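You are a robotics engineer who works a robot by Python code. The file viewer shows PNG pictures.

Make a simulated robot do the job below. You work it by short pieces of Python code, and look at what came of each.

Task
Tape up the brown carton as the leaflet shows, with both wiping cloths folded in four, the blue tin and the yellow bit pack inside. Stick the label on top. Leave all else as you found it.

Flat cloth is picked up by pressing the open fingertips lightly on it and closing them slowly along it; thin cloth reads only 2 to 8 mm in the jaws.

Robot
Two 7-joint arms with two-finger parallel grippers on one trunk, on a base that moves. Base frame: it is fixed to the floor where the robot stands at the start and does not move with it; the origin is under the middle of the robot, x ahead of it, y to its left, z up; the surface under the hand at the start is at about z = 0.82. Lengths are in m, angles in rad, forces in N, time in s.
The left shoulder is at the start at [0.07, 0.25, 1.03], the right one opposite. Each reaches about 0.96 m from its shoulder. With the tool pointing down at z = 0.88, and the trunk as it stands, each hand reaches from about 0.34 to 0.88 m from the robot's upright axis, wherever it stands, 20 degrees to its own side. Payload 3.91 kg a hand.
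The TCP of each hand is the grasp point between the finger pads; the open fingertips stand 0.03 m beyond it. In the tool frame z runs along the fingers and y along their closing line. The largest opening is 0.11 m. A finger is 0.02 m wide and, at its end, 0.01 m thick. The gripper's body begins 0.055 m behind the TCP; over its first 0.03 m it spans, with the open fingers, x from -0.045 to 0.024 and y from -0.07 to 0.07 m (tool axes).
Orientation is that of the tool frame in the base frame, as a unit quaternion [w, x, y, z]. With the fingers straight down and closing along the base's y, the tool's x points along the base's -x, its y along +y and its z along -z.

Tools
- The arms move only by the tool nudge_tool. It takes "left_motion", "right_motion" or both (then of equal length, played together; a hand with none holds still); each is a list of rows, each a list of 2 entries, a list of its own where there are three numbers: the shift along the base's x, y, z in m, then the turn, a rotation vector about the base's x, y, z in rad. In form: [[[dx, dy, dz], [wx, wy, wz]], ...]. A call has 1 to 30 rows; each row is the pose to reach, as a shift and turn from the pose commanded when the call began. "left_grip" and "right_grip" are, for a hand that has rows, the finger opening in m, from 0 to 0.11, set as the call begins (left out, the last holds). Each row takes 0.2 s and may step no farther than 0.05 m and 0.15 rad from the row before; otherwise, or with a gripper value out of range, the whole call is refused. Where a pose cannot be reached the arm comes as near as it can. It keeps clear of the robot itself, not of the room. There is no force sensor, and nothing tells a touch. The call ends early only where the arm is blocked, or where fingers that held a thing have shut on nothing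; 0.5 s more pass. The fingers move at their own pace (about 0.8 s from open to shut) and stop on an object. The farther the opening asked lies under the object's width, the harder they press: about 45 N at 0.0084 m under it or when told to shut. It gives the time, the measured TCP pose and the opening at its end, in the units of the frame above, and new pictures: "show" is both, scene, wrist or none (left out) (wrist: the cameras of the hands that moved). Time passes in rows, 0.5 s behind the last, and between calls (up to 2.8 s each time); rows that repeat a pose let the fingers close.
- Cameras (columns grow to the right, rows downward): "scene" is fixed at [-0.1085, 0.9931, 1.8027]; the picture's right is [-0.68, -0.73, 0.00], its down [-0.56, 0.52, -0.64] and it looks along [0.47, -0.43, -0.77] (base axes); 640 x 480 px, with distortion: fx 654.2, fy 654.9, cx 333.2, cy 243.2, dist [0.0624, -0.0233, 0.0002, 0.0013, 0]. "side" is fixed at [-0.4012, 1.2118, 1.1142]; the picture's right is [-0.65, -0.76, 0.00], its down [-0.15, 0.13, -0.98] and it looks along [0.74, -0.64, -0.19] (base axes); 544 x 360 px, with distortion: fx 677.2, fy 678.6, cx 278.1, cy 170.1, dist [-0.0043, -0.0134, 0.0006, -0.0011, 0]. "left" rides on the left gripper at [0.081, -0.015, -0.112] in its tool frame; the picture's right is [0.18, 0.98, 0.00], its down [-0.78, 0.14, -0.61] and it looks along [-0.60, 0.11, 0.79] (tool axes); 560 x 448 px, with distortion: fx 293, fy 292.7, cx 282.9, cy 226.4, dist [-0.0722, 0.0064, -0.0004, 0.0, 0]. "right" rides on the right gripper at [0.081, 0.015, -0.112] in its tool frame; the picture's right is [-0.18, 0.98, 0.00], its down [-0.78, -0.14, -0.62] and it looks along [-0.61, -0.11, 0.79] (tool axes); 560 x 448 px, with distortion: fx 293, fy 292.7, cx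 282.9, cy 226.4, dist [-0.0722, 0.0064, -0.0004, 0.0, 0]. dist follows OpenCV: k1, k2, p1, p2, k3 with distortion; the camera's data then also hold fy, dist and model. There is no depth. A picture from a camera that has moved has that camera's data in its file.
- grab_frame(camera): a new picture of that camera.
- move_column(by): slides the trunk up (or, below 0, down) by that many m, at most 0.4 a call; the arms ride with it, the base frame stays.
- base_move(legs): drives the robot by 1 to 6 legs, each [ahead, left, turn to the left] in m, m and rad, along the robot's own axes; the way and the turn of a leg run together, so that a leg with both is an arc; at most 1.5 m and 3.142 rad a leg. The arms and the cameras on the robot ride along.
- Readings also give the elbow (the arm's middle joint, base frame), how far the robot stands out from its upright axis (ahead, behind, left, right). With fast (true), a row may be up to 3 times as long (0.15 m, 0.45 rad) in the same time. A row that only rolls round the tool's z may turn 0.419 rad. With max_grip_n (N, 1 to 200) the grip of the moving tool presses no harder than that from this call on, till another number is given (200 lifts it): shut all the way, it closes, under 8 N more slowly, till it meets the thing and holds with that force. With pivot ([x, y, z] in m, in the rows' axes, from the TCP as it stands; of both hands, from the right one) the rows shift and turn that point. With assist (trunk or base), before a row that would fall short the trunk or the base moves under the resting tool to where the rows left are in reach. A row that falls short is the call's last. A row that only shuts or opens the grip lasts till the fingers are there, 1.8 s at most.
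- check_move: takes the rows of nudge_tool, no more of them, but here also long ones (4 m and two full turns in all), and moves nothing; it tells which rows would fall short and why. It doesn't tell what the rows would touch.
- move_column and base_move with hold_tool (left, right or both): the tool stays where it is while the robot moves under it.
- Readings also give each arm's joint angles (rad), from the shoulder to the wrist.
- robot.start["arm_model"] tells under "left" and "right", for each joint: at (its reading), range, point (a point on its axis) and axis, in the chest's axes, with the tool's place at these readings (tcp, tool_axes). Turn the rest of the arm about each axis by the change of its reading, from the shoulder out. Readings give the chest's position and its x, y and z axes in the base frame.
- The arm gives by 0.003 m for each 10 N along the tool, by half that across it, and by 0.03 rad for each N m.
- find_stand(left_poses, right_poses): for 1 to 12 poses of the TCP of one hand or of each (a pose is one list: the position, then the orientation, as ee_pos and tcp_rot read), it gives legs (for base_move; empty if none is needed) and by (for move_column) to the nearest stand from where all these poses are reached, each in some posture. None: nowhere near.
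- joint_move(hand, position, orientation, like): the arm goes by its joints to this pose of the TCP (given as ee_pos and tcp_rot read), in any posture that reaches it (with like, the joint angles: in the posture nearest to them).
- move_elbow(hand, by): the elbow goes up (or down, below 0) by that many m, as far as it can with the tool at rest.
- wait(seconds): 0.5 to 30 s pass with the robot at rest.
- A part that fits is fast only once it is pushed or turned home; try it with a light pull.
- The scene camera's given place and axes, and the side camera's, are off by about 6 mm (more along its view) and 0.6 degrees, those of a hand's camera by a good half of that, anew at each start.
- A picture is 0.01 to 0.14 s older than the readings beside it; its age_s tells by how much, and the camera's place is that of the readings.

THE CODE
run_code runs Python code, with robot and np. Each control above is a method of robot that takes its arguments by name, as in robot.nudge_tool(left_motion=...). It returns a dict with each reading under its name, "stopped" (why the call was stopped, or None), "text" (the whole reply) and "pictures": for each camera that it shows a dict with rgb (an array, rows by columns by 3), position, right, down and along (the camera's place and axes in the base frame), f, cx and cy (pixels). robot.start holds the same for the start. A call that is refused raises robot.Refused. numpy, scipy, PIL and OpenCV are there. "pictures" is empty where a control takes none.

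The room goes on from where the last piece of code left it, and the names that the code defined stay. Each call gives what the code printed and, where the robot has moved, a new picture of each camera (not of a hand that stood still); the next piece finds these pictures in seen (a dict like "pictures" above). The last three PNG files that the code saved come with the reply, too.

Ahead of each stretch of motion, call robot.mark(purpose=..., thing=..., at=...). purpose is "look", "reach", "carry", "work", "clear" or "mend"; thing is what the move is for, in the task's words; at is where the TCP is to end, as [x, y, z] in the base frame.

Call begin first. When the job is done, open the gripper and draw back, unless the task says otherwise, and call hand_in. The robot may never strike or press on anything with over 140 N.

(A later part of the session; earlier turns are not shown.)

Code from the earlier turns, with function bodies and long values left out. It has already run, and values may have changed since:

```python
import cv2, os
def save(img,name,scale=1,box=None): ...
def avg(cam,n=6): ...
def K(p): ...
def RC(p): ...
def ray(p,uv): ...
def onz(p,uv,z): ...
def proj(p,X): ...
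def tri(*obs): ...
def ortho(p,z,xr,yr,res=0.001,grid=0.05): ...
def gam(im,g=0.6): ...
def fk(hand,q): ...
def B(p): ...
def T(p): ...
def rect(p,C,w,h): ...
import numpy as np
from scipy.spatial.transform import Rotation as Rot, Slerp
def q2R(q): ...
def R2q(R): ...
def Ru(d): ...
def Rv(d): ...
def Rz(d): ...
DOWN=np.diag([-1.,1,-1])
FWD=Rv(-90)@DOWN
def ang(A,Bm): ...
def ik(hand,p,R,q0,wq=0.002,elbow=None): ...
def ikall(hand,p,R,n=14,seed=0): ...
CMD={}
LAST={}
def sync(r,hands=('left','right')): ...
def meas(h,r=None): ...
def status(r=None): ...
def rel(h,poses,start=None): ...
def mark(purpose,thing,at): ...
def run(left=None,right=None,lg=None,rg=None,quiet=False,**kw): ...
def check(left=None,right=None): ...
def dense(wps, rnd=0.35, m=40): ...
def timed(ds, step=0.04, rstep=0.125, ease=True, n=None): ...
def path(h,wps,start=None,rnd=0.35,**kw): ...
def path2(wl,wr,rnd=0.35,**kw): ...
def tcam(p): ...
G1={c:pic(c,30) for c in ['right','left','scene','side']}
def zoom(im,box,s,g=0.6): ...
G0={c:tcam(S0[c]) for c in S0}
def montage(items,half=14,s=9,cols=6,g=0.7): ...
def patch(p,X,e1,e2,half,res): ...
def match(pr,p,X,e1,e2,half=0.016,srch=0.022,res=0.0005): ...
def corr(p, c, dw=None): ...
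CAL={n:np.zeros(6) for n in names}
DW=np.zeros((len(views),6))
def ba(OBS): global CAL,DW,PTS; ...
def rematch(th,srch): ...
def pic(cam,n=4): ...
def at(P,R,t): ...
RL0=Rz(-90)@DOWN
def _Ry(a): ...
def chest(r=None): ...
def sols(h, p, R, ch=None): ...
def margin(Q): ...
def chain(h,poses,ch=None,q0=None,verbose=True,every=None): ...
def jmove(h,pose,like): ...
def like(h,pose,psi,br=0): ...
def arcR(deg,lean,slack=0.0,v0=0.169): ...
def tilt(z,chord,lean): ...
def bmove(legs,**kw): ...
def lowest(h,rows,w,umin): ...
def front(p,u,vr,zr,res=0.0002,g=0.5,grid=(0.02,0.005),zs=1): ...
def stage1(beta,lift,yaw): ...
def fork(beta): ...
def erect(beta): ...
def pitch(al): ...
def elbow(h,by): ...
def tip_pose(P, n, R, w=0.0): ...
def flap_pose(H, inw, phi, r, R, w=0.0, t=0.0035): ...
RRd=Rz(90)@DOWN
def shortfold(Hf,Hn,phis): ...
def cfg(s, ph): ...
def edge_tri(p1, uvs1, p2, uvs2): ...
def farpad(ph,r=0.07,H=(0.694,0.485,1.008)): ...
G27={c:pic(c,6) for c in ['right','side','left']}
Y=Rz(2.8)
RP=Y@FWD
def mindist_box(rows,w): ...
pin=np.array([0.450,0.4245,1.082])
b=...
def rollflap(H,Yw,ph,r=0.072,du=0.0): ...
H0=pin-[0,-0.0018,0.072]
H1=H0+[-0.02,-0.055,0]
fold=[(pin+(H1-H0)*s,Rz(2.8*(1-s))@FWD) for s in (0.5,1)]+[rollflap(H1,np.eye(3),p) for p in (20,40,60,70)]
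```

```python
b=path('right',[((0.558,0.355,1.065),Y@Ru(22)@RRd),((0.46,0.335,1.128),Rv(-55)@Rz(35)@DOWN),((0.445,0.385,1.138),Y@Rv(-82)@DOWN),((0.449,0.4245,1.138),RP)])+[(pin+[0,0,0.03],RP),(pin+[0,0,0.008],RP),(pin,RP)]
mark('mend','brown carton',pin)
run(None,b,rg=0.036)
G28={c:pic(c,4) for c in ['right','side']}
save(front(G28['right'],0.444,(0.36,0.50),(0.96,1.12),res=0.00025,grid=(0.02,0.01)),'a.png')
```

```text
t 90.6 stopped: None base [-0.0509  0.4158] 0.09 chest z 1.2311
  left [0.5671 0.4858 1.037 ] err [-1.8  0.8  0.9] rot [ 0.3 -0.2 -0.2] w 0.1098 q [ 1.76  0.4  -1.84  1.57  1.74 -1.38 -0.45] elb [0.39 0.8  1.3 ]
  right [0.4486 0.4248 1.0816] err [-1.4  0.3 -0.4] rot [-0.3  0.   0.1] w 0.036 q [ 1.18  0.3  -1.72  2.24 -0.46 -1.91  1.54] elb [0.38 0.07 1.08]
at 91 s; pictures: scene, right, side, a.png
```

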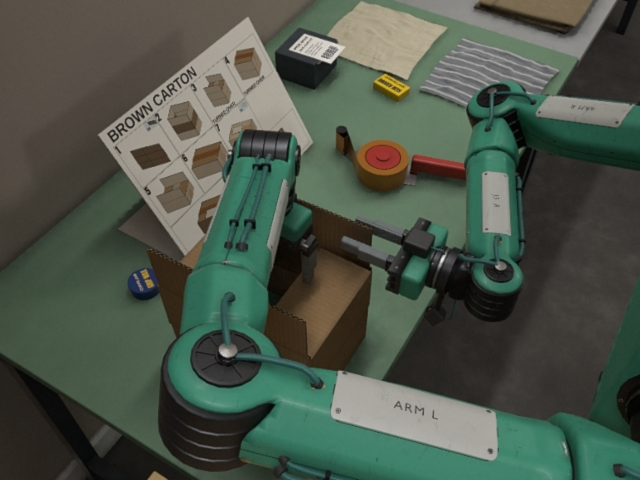

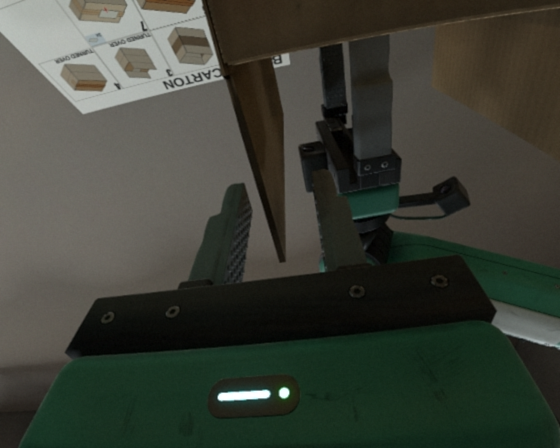

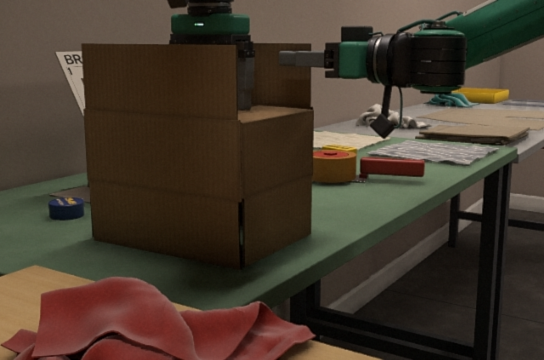

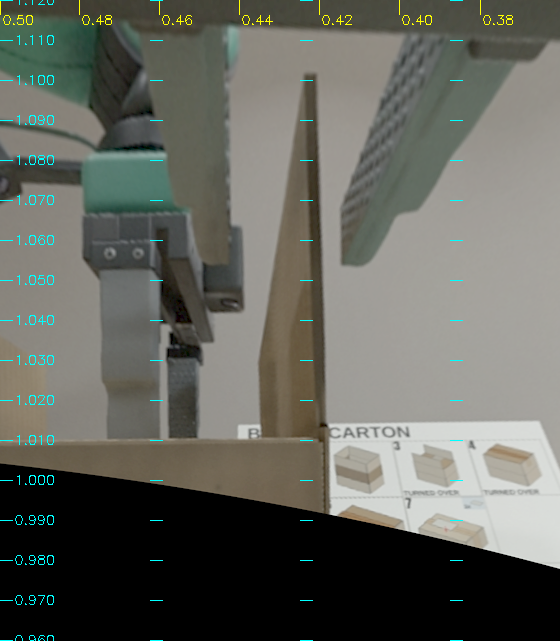

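```python
pin=np.array([0.450,0.4228,1.082])
mark('work','brown carton',pin)
run(None,[(pin,RP)],rg=0.0,max_grip_n=45,quiet=True)
pin1=pin+[-0.02,-0.055,0]
a,b=path2([((0.5565,0.500,1.037),RL0)],[(pin1,FWD)],step=0.022)
run(a,b)
G29={c:pic(c,4) for c in ['right','side','left']}
save(front(G29['right'],0.424,(0.32,0.56),(0.96,1.12),res=0.00025,grid=(0.02,0.01)),'a.png')
```

```text
t 92.7 stopped: None base [-0.0509  0.4158] 0.09 chest z 1.2307
  left [0.5549 0.5002 1.0382] err [-1.6  0.2  1.2] rot [ 0.2 -0.3 -0.2] w 0.1098 q [ 1.77  0.45 -1.84  1.63  1.73 -1.38 -0.43] elb [0.38 0.82 1.3 ]
  right [0.4283 0.3687 1.0818] err [-1.7  0.9 -0.2] rot [0.  0.2 1.1] w 0.0027 q [ 0.98  0.45 -1.58  2.37 -0.63 -1.85  1.37] elb [0.33 0.01 1.02]
at 93 s; pictures: scene, right, left, side, a.png
```

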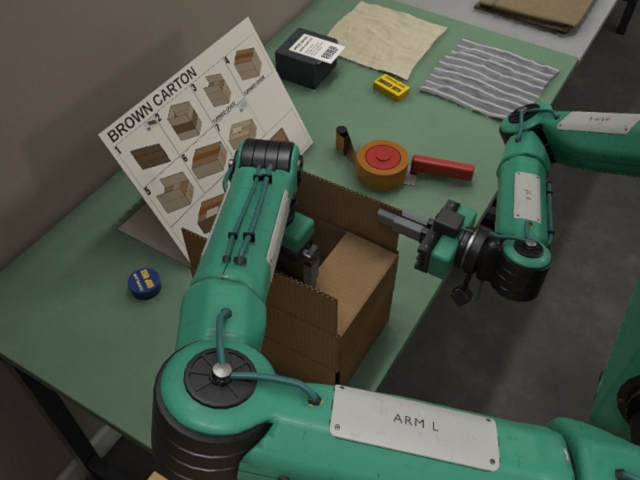

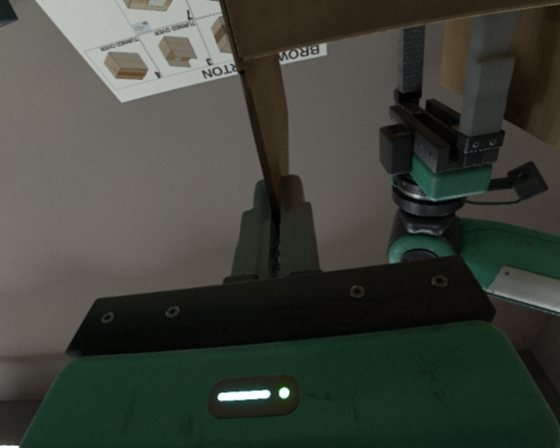

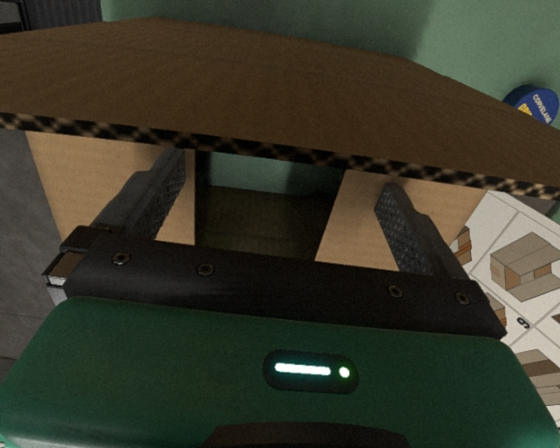

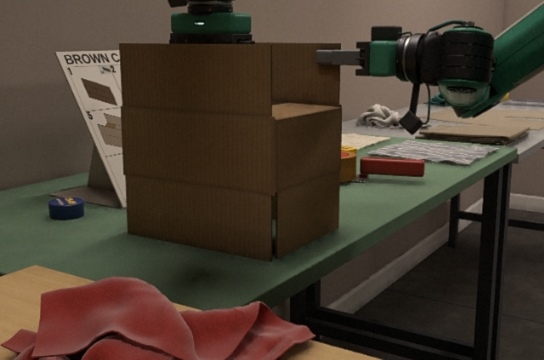

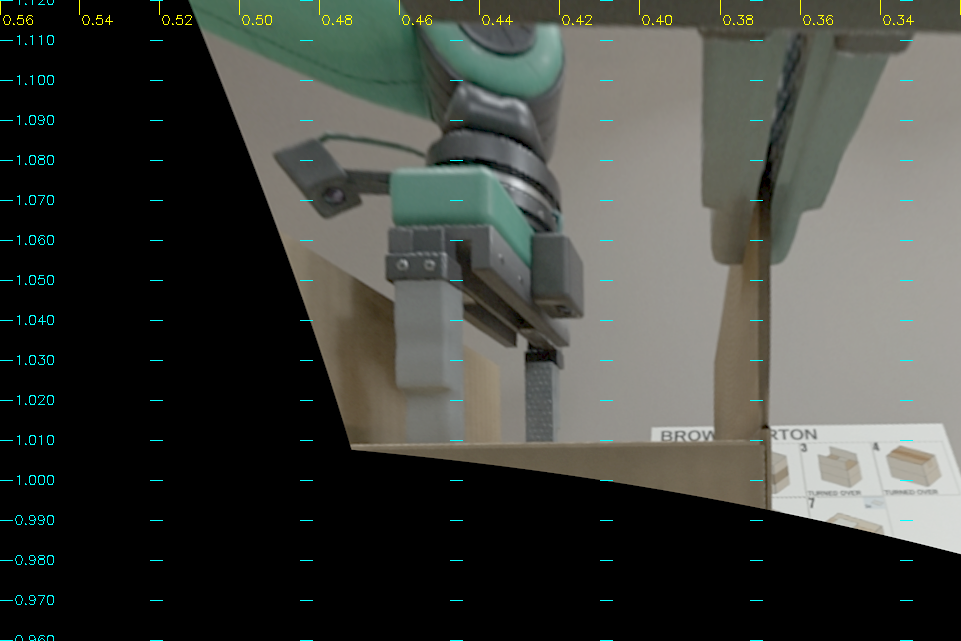

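```python
H1=np.array([0.430,0.3696,1.012]);Y=Rz(0.5)
b=[rollflap(H1,Y,p,r=0.070) for p in (4,11,18,25,32,39,46,53,60,66,70)]
pl,Rl=CMD['left']
mark('work','brown carton',b[-1][0])
run([(pl+[-0.002,0,0],Rl),(pl+[-0.004,0,0],Rl),(pl+[-0.005,0,0],Rl)],b)
```

```text
t 95.2 stopped: None base [-0.051   0.4157] 0.09 chest z 1.2312
  left [0.5501 0.5013 1.0382] err [-1.4  1.3  1.2] rot [ 0.4 -0.3 -0.3] w 0.1098 q [ 1.77  0.45 -1.84  1.65  1.73 -1.38 -0.42] elb [0.38 0.82 1.3 ]
  right [0.4273 0.4352 1.0381] err [-2.1  0.4  0.5] rot [ 0.5 -0.1  0.4] w 0.0027 q [ 0.78  0.28 -1.52  2.18 -0.8  -1.76  0.08] elb [0.29 0.08 0.95]
at 95 s; pictures: scene, right, left, side
```

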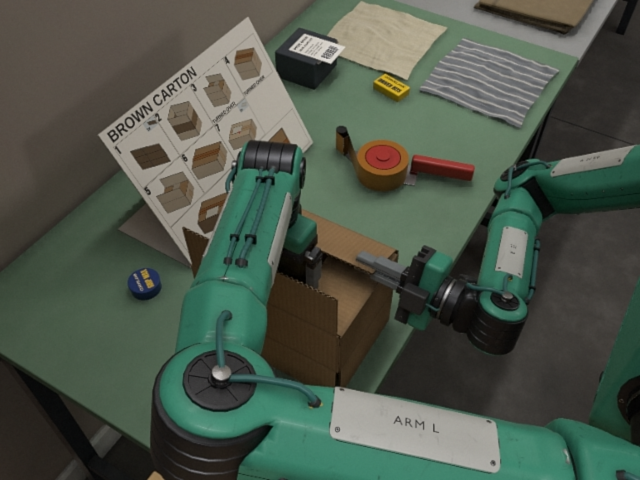

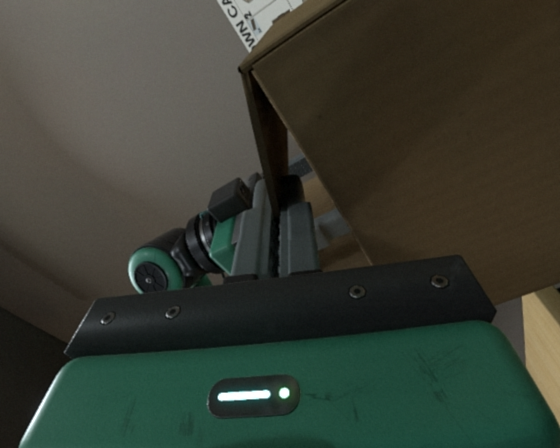

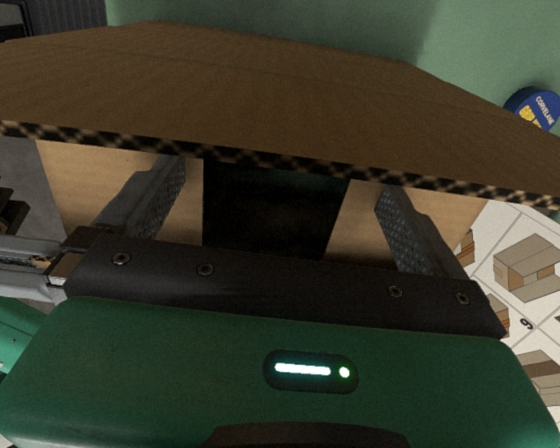

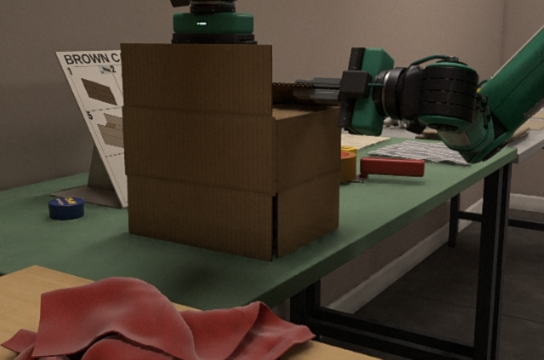

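```python
print([onz(corr(tcam(seen['side']),CAL['side']),uv,0.819) for uv in [(129,233),(272,260.5)]])
pl,Rl=CMD['left']
mark('reach','brown carton',(0.49,0.545,1.145))
run([(pl+[0,0,0.015],Rl),(pl+[0,0,0.05],Rl),(pl+[0,0.002,0.085],Rl),(pl+[-0.002,0.008,0.108],Rz(3)@Rl)],quiet=True)
a=path('left',[((0.495,0.545,1.147),Rz(2.5)@DOWN)],rstep=0.3)
check(a)
run(a,lg=0.046,max_grip_n=200)
G30={c:pic(c,4) for c in ['left','side']}
save(np.hstack([ortho(G30['left'],1.10,(0.38,0.62),(0.36,0.64),0.0004),ortho(G30['left'],1.012,(0.38,0.62),(0.36,0.64),0.0004)]),'a.png')
```

```text
[array([0.6763, 0.5597, 0.819 ]), array([0.4239, 0.5507, 0.819 ])]
every row is in reach
Traceback (most recent call last):
  File "code68", line 8, in <module>
    run(a,lg=0.046,max_grip_n=200)
    ~~~^^^^^^^^^^^^^^^^^^^^^^^^^^^
Refused: row 2 steps farther than a row can; nothing moved
at 97 s; pictures: scene, left, side
```

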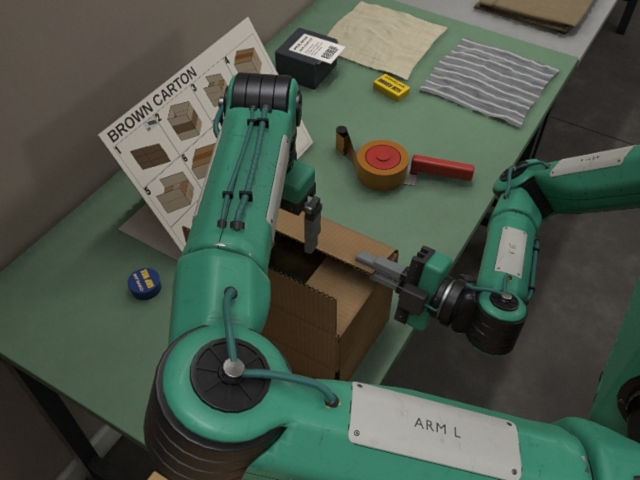

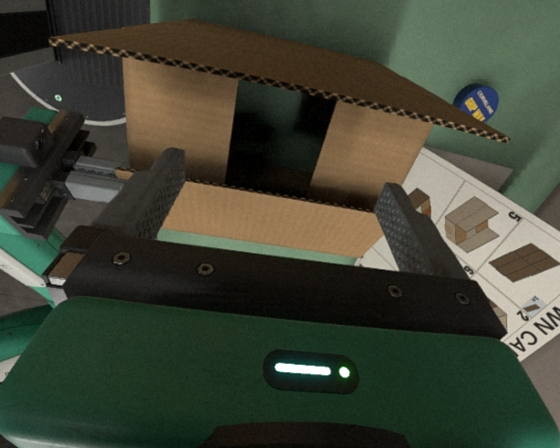

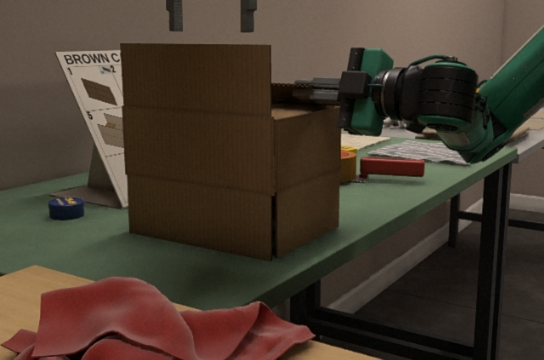

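```python
pL_=pic('left');e0,e1=[onz(pL_,uv,1.101) for uv in [(49,42),(508,139)]];print(e0,e1,np.linalg.norm(e1-e0))
yw=np.degrees(np.arctan2(e1[1]-e0[1],e1[0]-e0[0]));print(yw)
Y=Rz(2.2);RD=Y@DOWN
Hl=np.array([0.492,0.5515,1.012])
def leftpad(ph,r=0.068,w=0.046,H=Hl,Y=Y):
    f=np.radians(ph);return (H+Y@np.array([0,-r*np.sin(f)+0.0035*np.cos(f)-w/2,r*np.cos(f)+0.0035*np.sin(f)+0.03]),Y@DOWN)
a=path('left',[((0.492,0.546,1.147),RD)],rstep=0.14)+[(np.array([0.492,0.546,1.125]),RD),leftpad(-9)]
check(a+[leftpad(p) for p in (0,30,65)])
mark('reach','brown carton',a[-1][0])
run(a,lg=0.046,max_grip_n=200)
```

```text
[0.4242 0.5524 1.101 ] [0.6694 0.5573 1.101 ] 0.24523523735900346
1.1472813028281597
every row is in reach
t 100.5 stopped: None base [-0.051   0.4157] 0.09 chest z 1.2302
  left [0.4911 0.5433 1.1083] err [-1.2  0.7 -0.3] rot [ 0.4  0.2 -0.3] w 0.0462 q [ 2.03  0.58 -1.96  1.87  1.9  -1.36  1.21] elb [0.33 0.87 1.38]
  right [0.4279 0.4353 1.0377] err [-1.6  0.5  0.1] rot [0.1 0.1 0.1] w 0.0027 q [ 0.78  0.27 -1.51  2.18 -0.8  -1.76  0.07] elb [0.3  0.08 0.95]
at 100 s; pictures: scene, left, side
```

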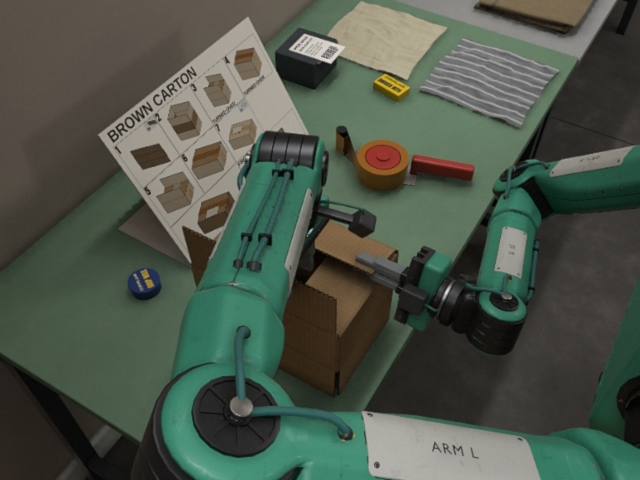

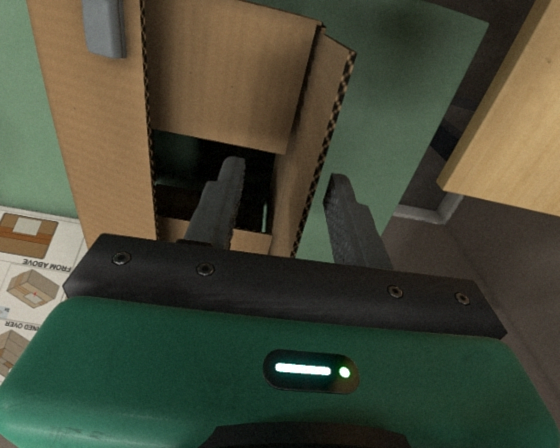

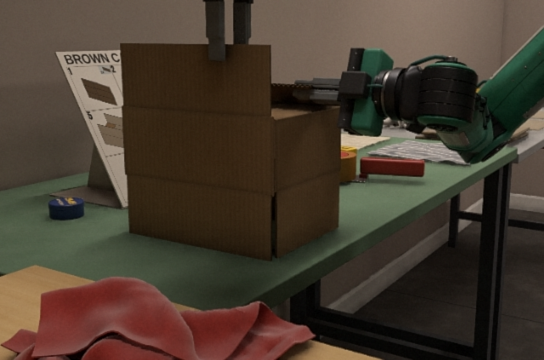

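```python
a=[leftpad(p) for p in (-2,6,16,28,40,52,61,66)]
mark('work','brown carton',a[-1][0])
run(a)
G31={c:pic(c,4) for c in ['left','right']}
save(np.hstack([ortho(G31['left'],1.045,(0.38,0.62),(0.34,0.58),0.0004),front(G31['right'],0.424,(0.34,0.58),(0.90,1.14),res=0.0004,grid=(0.02,0.01))[:600,:600]]),'a.png')
```

```text
t 102.5 stopped: None base [-0.0511  0.4157] 0.09 chest z 1.2315
  left [0.4938 0.4676 1.0748] err [-1.4 -0.3  1.9] rot [ 0.7  0.4 -0.3] w 0.0462 q [ 1.95  0.39 -1.95  1.79  1.88 -1.3   1.31] elb [0.37 0.8  1.36]
  right [0.4283 0.4346 1.0374] err [-1.1 -0.2 -0.2] rot [ 0.2  0.  -0.3] w 0.0027 q [ 0.77  0.27 -1.51  2.17 -0.8  -1.77  0.08] elb [0.29 0.08 0.95]
at 102 s; pictures: scene, left, side, a.png
```

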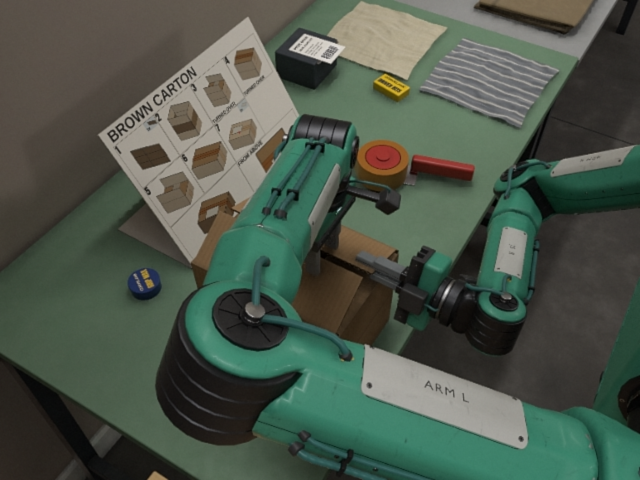

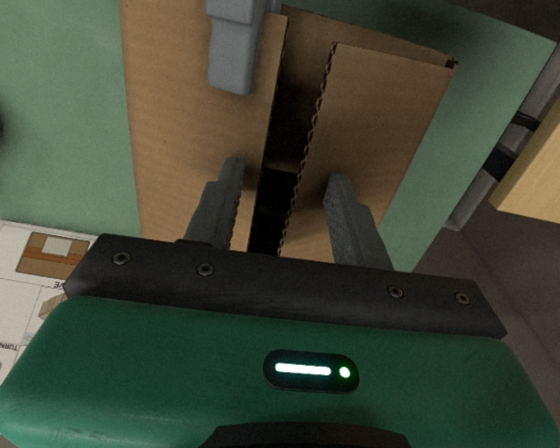

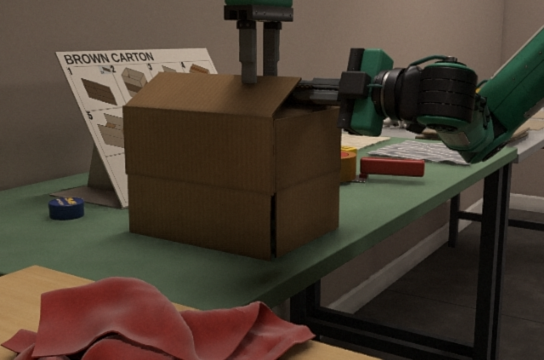

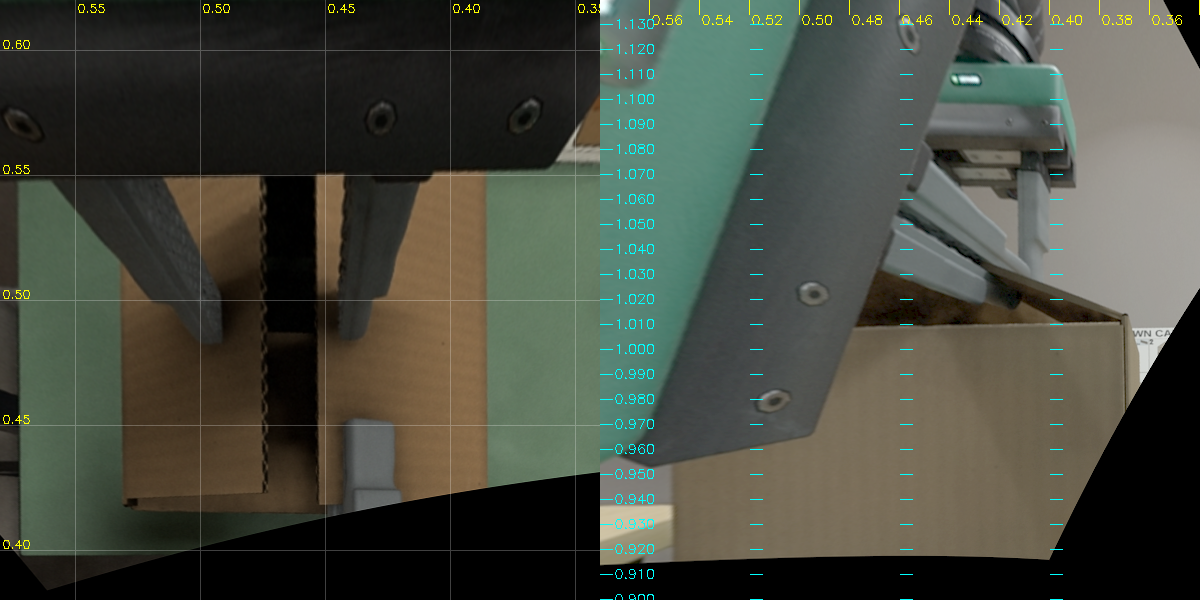

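```python
g1r=corr(G1['right'],CAL['right'],DW[5]);g1s=corr(G1['scene'],CAL['scene']);g1d=corr(G1['side'],CAL['side']);g0r=corr(G0['right'],CAL['right'],DW[3]);g0l=corr(G0['left'],CAL['left'],DW[2])
print('roller top',tri((g1r,(250.4,274.2)),(g1s,(341.4,129.6))))
print('roll top',tri((g1r,(248.8,204.7)),(g1s,(383.1,156.9)),(g0r,(411.2,151.8))))
print('blade tip top',tri((g1r,(260.8,263.6)),(g1s,(343.5,137.7))),'root',tri((g1r,(252.6,262.4)),(g1s,(348,136))))
save(np.hstack([ortho(g1r,0.861,(0.40,0.76),(-0.06,0.14),0.0004),ortho(g1s,0.861,(0.40,0.76),(-0.06,0.14),0.0004),ortho(g0r,0.861,(0.40,0.76),(-0.06,0.14),0.0004)]),'a.png')
it=[(g1d,uv,'s') for uv in [(361.5,157.5),(424,160),(423.5,176.5),(361,173.5),(285,147),(292,171)]]
save(montage(it,half=12,s=14,cols=3),'b.png')
```

```text
roller top (array([0.72  , 0.0286, 0.8746]), [0.0006, 0.0006])
roll top (array([0.6024, 0.0564, 0.8725]), [0.0005, 0.0002, 0.0007])
blade tip top (array([0.7032, 0.0481, 0.8733]), [0.0002, 0.0002]) root (array([0.6985, 0.0372, 0.8728]), [0.0007, 0.0007])
at 102 s; pictures: a.png, b.png
```

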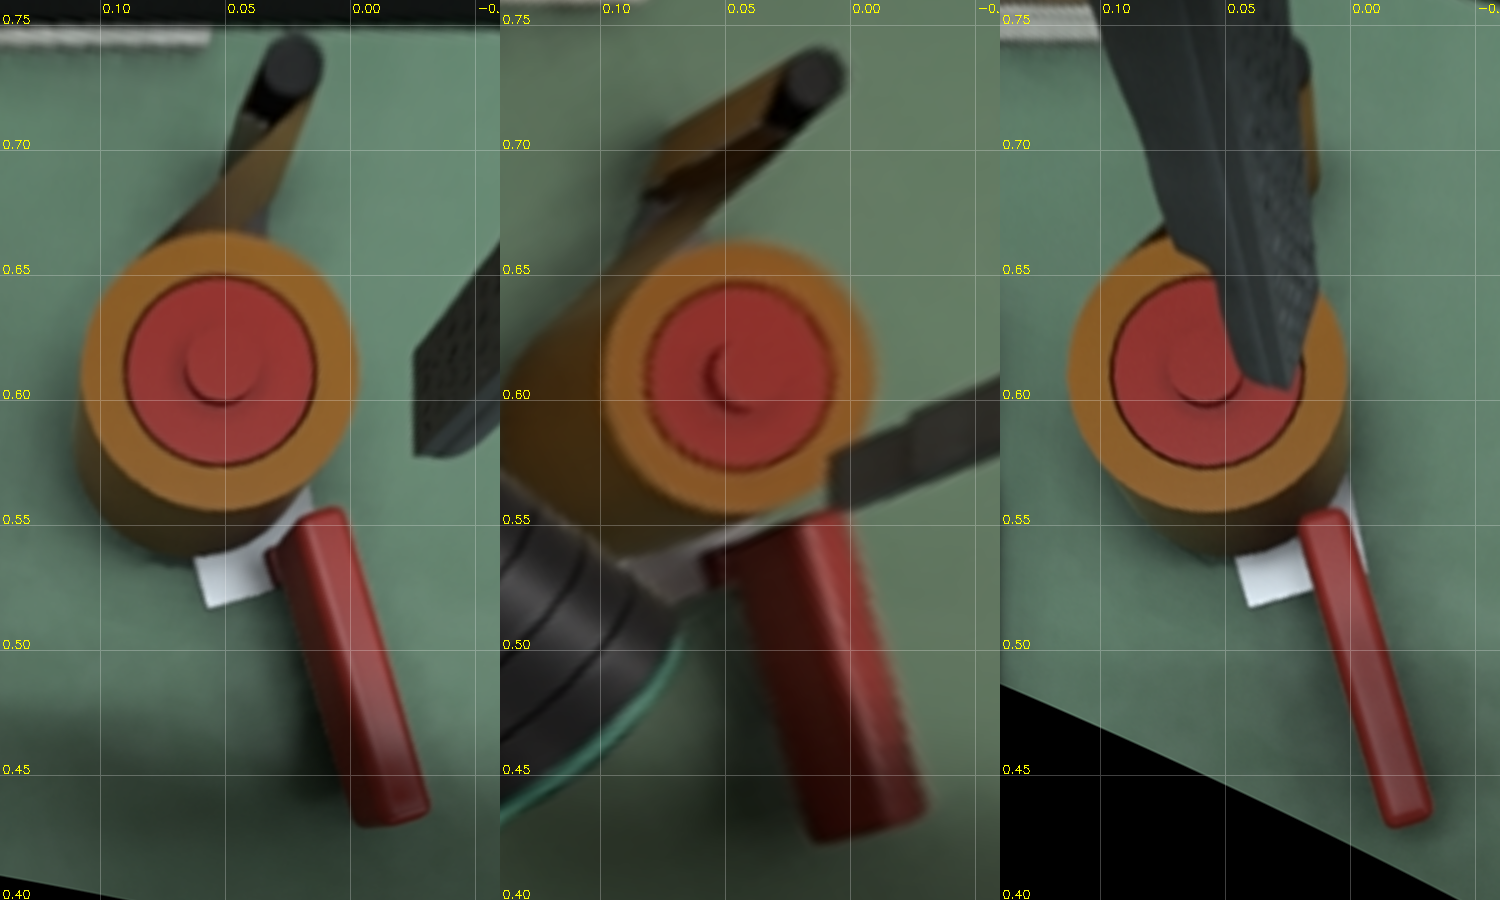

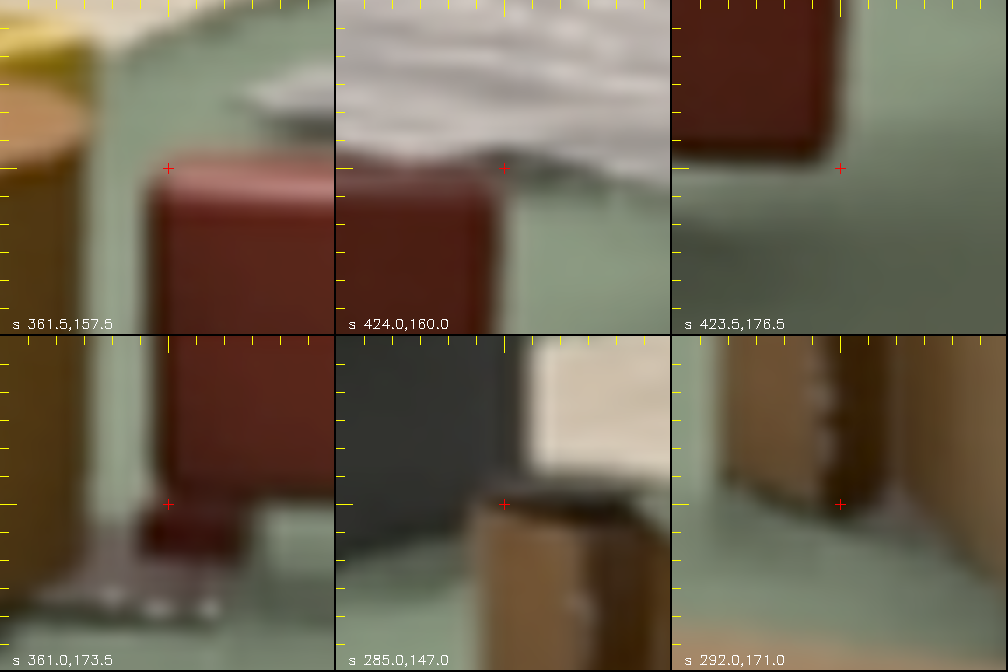

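```python
GUN0=(np.array([0.720,0.0286,0.848]),Rz(15.4))
TG=(np.array([-0.212,0.028,0.0085]),Rv(20)@DOWN)
RG0=np.array([[0,1,0],[0,0,-1],[-1,0,0.]])
def gun(p,R): return (np.array(p,float)+R@TG[0],R@TG[1])
def gtape(u,v,z,g,yaw=0): return gun((u,v,z),Rz(yaw)@Rv(-g)@RG0)
gr=gun(*GUN0);print(gr,np.linalg.det(RG0))
SV=0.463
W_=[((0.384,0.434,1.038),CMD['right'][1]),((0.39,0.30,1.04),CMD['right'][1]),((0.48,0.08,1.0),Rz(15)@Rv(-10)@DOWN),(gr[0]-0.07*gr[1][:,2],gr[1]),gr,(gr[0]+[0,0,0.12],gr[1]),gtape(0.70,0.27,1.0,0),gtape(0.71,SV,0.965,0),gtape(0.693,SV,1.027,0),gtape(0.58,SV,1.027,0),gtape(0.41,SV,1.027,58),gtape(0.406,SV,0.963,60),gtape(0.40,SV,0.963,25),gtape(0.37,SV,0.95,25)]
W_=[(np.array(p),R) for p,R in W_]
for p,R in W_: print(p,p-0.19*R[:,2])
chain('right',path('right',W_),q0=np.array(LAST['r']['right_joint angles']),every=6);
print(robot.check_move(right_motion=rel('right',W_))['text'])
```

```text
(array([ 0.5082, -0.0007,  0.8565]), array([[-0.906 , -0.2656, -0.3297],
       [-0.2495,  0.9641, -0.0908],
       [ 0.342 ,  0.    , -0.9397]])) 1.0
[0.384 0.434 1.038] [0.194  0.4323 1.038 ]
[0.39 0.3  1.04] [0.2    0.2983 1.04  ]
[0.48 0.08 1.  ] [0.4481 0.0715 1.1871]
[0.5313 0.0057 0.9223] [0.5939 0.0229 1.1008]
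[ 0.5082 -0.0007  0.8565] [0.5708 0.0166 1.035 ]
[ 0.5082 -0.0007  0.9765] [0.5708 0.0166 1.155 ]
[0.728  0.2615 1.212 ] [0.728 0.083 1.147]
[0.738  0.4545 1.177 ] [0.738 0.276 1.112]
[0.721  0.4545 1.239 ] [0.721 0.276 1.174]
[0.608  0.4545 1.239 ] [0.608 0.276 1.174]
[0.2451 0.4545 1.1631] [0.3002 0.276  1.1287]
[0.2364 0.4545 1.0932] [0.2927 0.276  1.0608]
[0.3358 0.4545 1.167 ] [0.3632 0.276  1.1081]
[0.3058 0.4545 1.154 ] [0.3332 0.276  1.0951]
right branch None cost 23.1 min margin -0.03 at 36
    0 [0.41 0.43 1.04] [ 0.78  0.27 -1.56  2.2  -0.82 -1.82  0.08] psi 55 el [0.3  0.08 0.95]
    6 [0.4  0.26 1.03] [ 0.97  0.73 -1.63  2.51 -0.45 -1.87  0.44] psi 75 el [ 0.28 -0.09  1.05]
    12 [0.44 0.17 1.02] [ 1.37  1.03 -1.61  2.42  0.61 -1.56  0.86] psi 90 el [ 0.24 -0.17  1.19]
    18 [0.49 0.07 0.99] [ 1.4   1.15 -1.51  1.97  1.41 -1.42  0.57] psi 90 el [ 0.2  -0.19  1.2 ]
    24 [ 0.51 -0.    0.9 ] [ 1.62  0.94 -2.04  1.51  1.73 -1.48  0.27] psi 110 el [ 0.27 -0.15  1.23]
    30 [0.56 0.06 1.03] [ 1.83  0.71 -2.23  1.15  2.43 -1.75  0.27] psi 119 el [ 0.33 -0.08  1.3 ]
    36 [0.63 0.15 1.11] [ 1.53  0.53 -1.75  0.65  2.86 -2.04  0.82] psi 100 el [ 0.38 -0.02  1.21]
    42 [0.7  0.23 1.18] [ 1.16  0.38 -0.6   0.74  2.51 -1.64  1.62] psi 40 el [0.37 0.03 1.09]
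    48 [0.74 0.42 1.18] [ 1.08  0.07 -0.46  0.78  2.31 -1.24  1.68] psi 25 el [0.38 0.15 1.06]
    54 [0.57 0.45 1.23] [ 0.81  0.21 -0.54  1.59  2.18 -0.87  1.95] psi 29 el [0.32 0.09 0.97]
    60 [0.34 0.45 1.18] [ 0.47  0.32 -0.58  2.19  1.96 -0.87  1.55] psi 29 el [0.21 0.05 0.9 ]
    66 [0.28 0.45 1.13] [ 0.28  0.38 -0.64  2.28  1.92 -0.85  1.39] psi 29 el [0.14 0.03 0.88]
    70 [0.31 0.45 1.15] [ 0.32  0.37 -0.63  2.28  1.91 -0.73  1.77] psi 29 el [0.16 0.03 0.88]
right hand would fall short: row 3, 11, 12, 13, 14 (row 3: joint 4 at its end (1 is at the shoulder); short by 0.207 m and 1.449 rad; another posture of the arm reaches the last pose; with assist the robot looks for a place from which the rows are in reach)
at 102 s; pictures: scene, side
```

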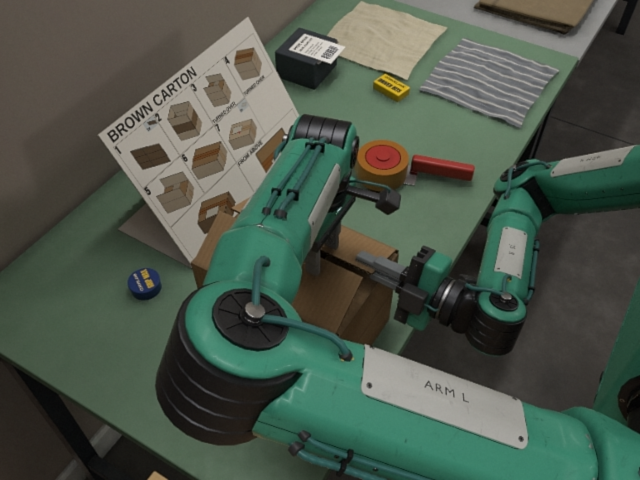

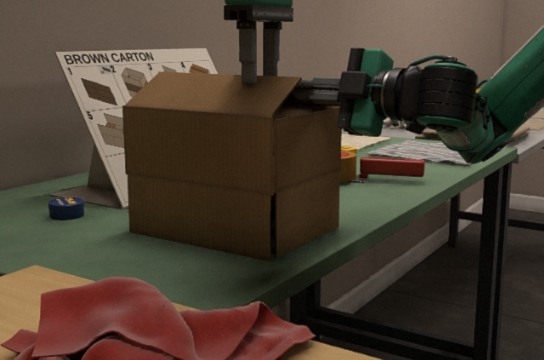

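```python
pr,Rr_=CMD['right'];pl,Rl=CMD['left']
out=[(pr+[-0.018,0,0.0005],Rr_),(pr+[-0.038,0,0.0005],Rr_),(pr+[-0.047,-0.008,0.001],Rr_),(pr+[-0.048,-0.04,0.005],Rv(6)@Rr_)]
toG=path('right',[((0.385,0.30,1.055),Rz(8)@Rv(40)@Rr_),((0.46,0.10,1.02),Rz(35)@Rv(0)@DOWN),(gr[0]-0.085*gr[1][:,2],gr[1])],start=out[-1],rstep=0.14)
check(None,out+toG);chain('right',out+toG,q0=np.array(LAST['r']['right_joint angles']));
mark('clear','brown carton',out[-1][0])
run(None,[(pr,Rr_)],rg=0.0125,quiet=True)
flat=(np.array([0.4945,0.4615,1.0445]),Rl)
run([(pl,Rl)]*3+[leftpad(72)],out)
```

```text
right hand would fall short: row 7, 8, 9, 10, 11, 12, 13, 14, 15 (row 7: joint 4 at its end (1 is at the shoulder); short by 0.011 m and 0.07 rad; another posture of the arm reaches the last pose; with assist the robot looks for a place from which the rows are in reach)
right branch None cost 11.2 min margin -0.06 at 8
    0 [0.41 0.43 1.04] [ 0.78  0.27 -1.55  2.2  -0.81 -1.81  0.08] psi 55 el [0.3  0.08 0.95]
    2 [0.38 0.43 1.04] [ 0.63  0.26 -1.49  2.26 -0.94 -1.75 -0.04] psi 45 el [0.25 0.08 0.91]
    4 [0.38 0.38 1.04] [ 0.78  0.37 -1.51  2.41 -0.64 -1.9   0.03] psi 55 el [0.29 0.04 0.96]
    6 [0.38 0.34 1.05] [ 0.95  0.51 -1.45  2.53 -0.13 -1.93  0.15] psi 65 el [ 0.31 -0.01  1.02]
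    8 [0.39 0.3  1.05] [ 1.14  0.7  -1.4   2.57  0.4  -1.78  0.25] psi 75 el [ 0.31 -0.08  1.1 ]
    10 [0.4  0.25 1.05] [ 1.37  0.85 -1.5   2.52  0.74 -1.63  0.44] psi 85 el [ 0.3  -0.12  1.18]
    12 [0.42 0.21 1.04] [ 1.51  0.97 -1.59  2.41  1.02 -1.51  0.46] psi 90 el [ 0.26 -0.15  1.22]
    14 [0.44 0.16 1.03] [ 1.52  1.06 -1.57  2.26  1.26 -1.49  0.4 ] psi 90 el [ 0.24 -0.17  1.22]
    16 [0.46 0.12 1.02] [ 1.51  1.09 -1.56  2.08  1.46 -1.52  0.33] psi 90 el [ 0.22 -0.18  1.22]
    18 [0.49 0.07 0.99] [ 1.7   1.04 -1.87  1.84  1.63 -1.48  0.3 ] psi 100 el [ 0.24 -0.17  1.25]
    20 [0.53 0.02 0.95] [ 1.72  0.91 -2.07  1.52  1.77 -1.49  0.25] psi 110 el [ 0.28 -0.14  1.26]
    21 [0.54 0.01 0.94] [ 1.68  0.88 -2.04  1.44  1.78 -1.53  0.24] psi 110 el [ 0.29 -0.13  1.25]
t 104.9 stopped: None base [-0.051   0.4157] 0.09 chest z 1.2308
  left [0.494  0.4643 1.0706] err [-1.3 -0.7  4.3] rot [ 0.4  0.1 -0.4] w 0.0459 q [ 1.94  0.38 -1.95  1.78  1.87 -1.29  1.32] elb [0.37 0.8  1.36]
  right [0.3801 0.3951 1.042 ] err [-1.4  0.3 -0.6] rot [-0.2 -0.1 -0. ] w 0.0126 q [ 0.55  0.32 -1.38  2.37 -0.86 -1.74 -0.13] elb [0.23 0.06 0.9 ]
at 105 s; pictures: scene, right, left, side
```

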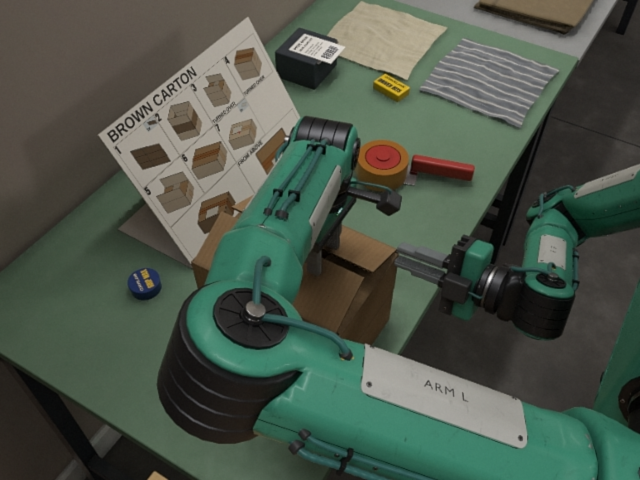

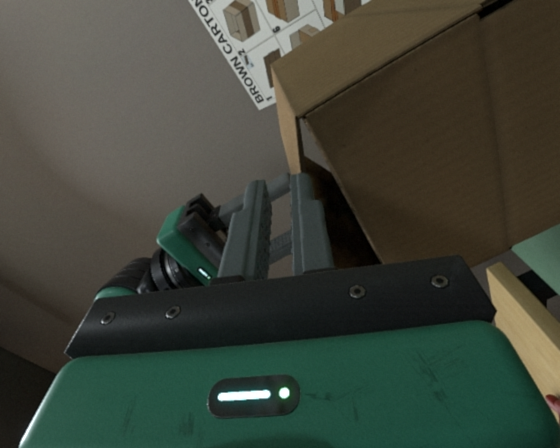

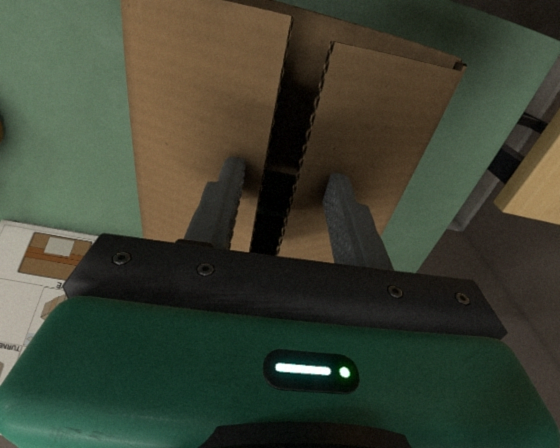

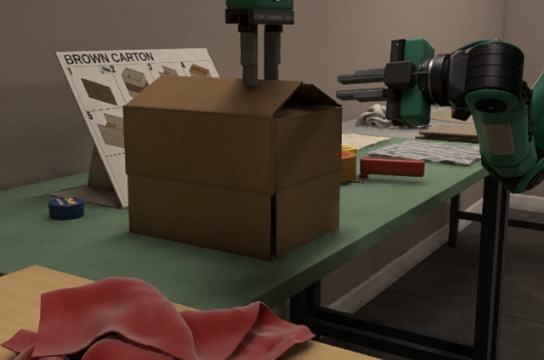

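```python
Rr_=CMD['right'][1];pre=(gr[0]-0.085*gr[1][:,2],gr[1])
sl=Slerp([0,1],Rot.from_matrix([Rr_,gr[1]]))
toG=path('right',[((0.385,0.305,1.015),sl(0.06).as_matrix()),((0.47,0.24,1.0),sl(0.3).as_matrix()),((0.515,0.10,0.975),sl(0.7).as_matrix()),pre],rstep=0.14)
r=check(None,toG);print(len(toG))
if 'every row' in r['text']:
    Rl=CMD['left'][1]
    a=[(np.array([0.495,0.4635,1.060]),Rl),(np.array([0.495,0.463,1.052]),Rl),(np.array([0.495,0.4625,1.045]),Rl),(np.array([0.495,0.4625,1.0405]),Rl)]
    mark('reach','tape gun',pre[0])
    run(a,toG,rg=0.045,max_grip_n=200)
```

```text
every row is in reach
17
t 109.5 stopped: None base [-0.051   0.4157] 0.09 chest z 1.2306
  left [0.494  0.4613 1.0435] err [-1.  -1.2  3. ] rot [ 0.4  0.1 -0.3] w 0.0456 q [ 1.91  0.37 -1.97  1.79  1.83 -1.25  1.34] elb [0.38 0.8  1.35]
  right [0.5348 0.0069 0.9356] err [-1.4 -0.1 -0.8] rot [0.2 0.1 0.4] w 0.0447 q [ 0.98  0.85 -0.94  1.46  1.25 -2.02  0.21] elb [ 0.26 -0.13  1.09]
at 109 s; pictures: scene, right, left, side
```

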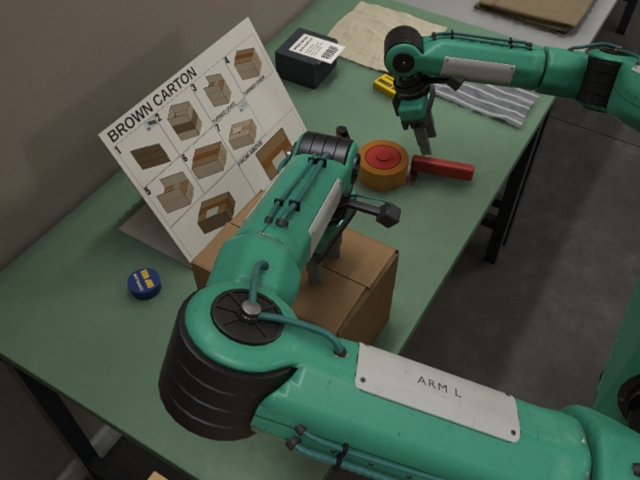

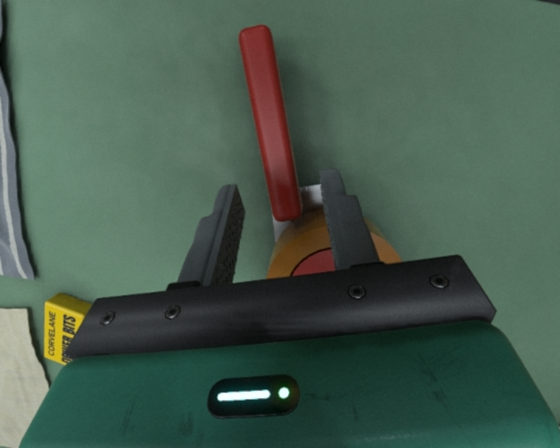

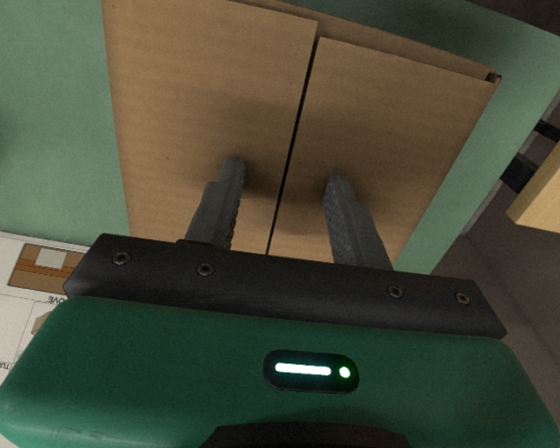

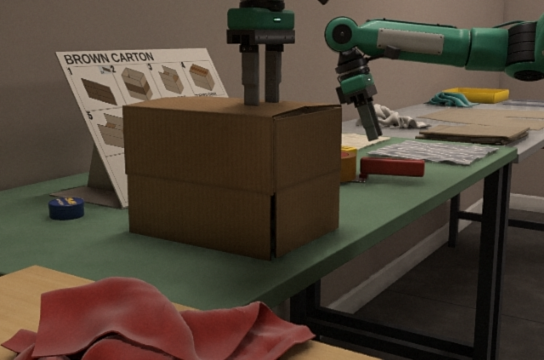

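```python
G32={c:pic(c,8) for c in ['left','right','side','scene']}
save(np.hstack([ortho(G32['left'],1.017,(0.39,0.63),(0.34,0.58),0.0003),ortho(G32['right'],0.863,(0.39,0.63),(-0.06,0.10),0.0003)]),'a.png')
save(gam(G32['side']['rgb']),'b.png',6,(110,80,360,270))
```

```text
at 109 s; pictures: a.png, b.png
```

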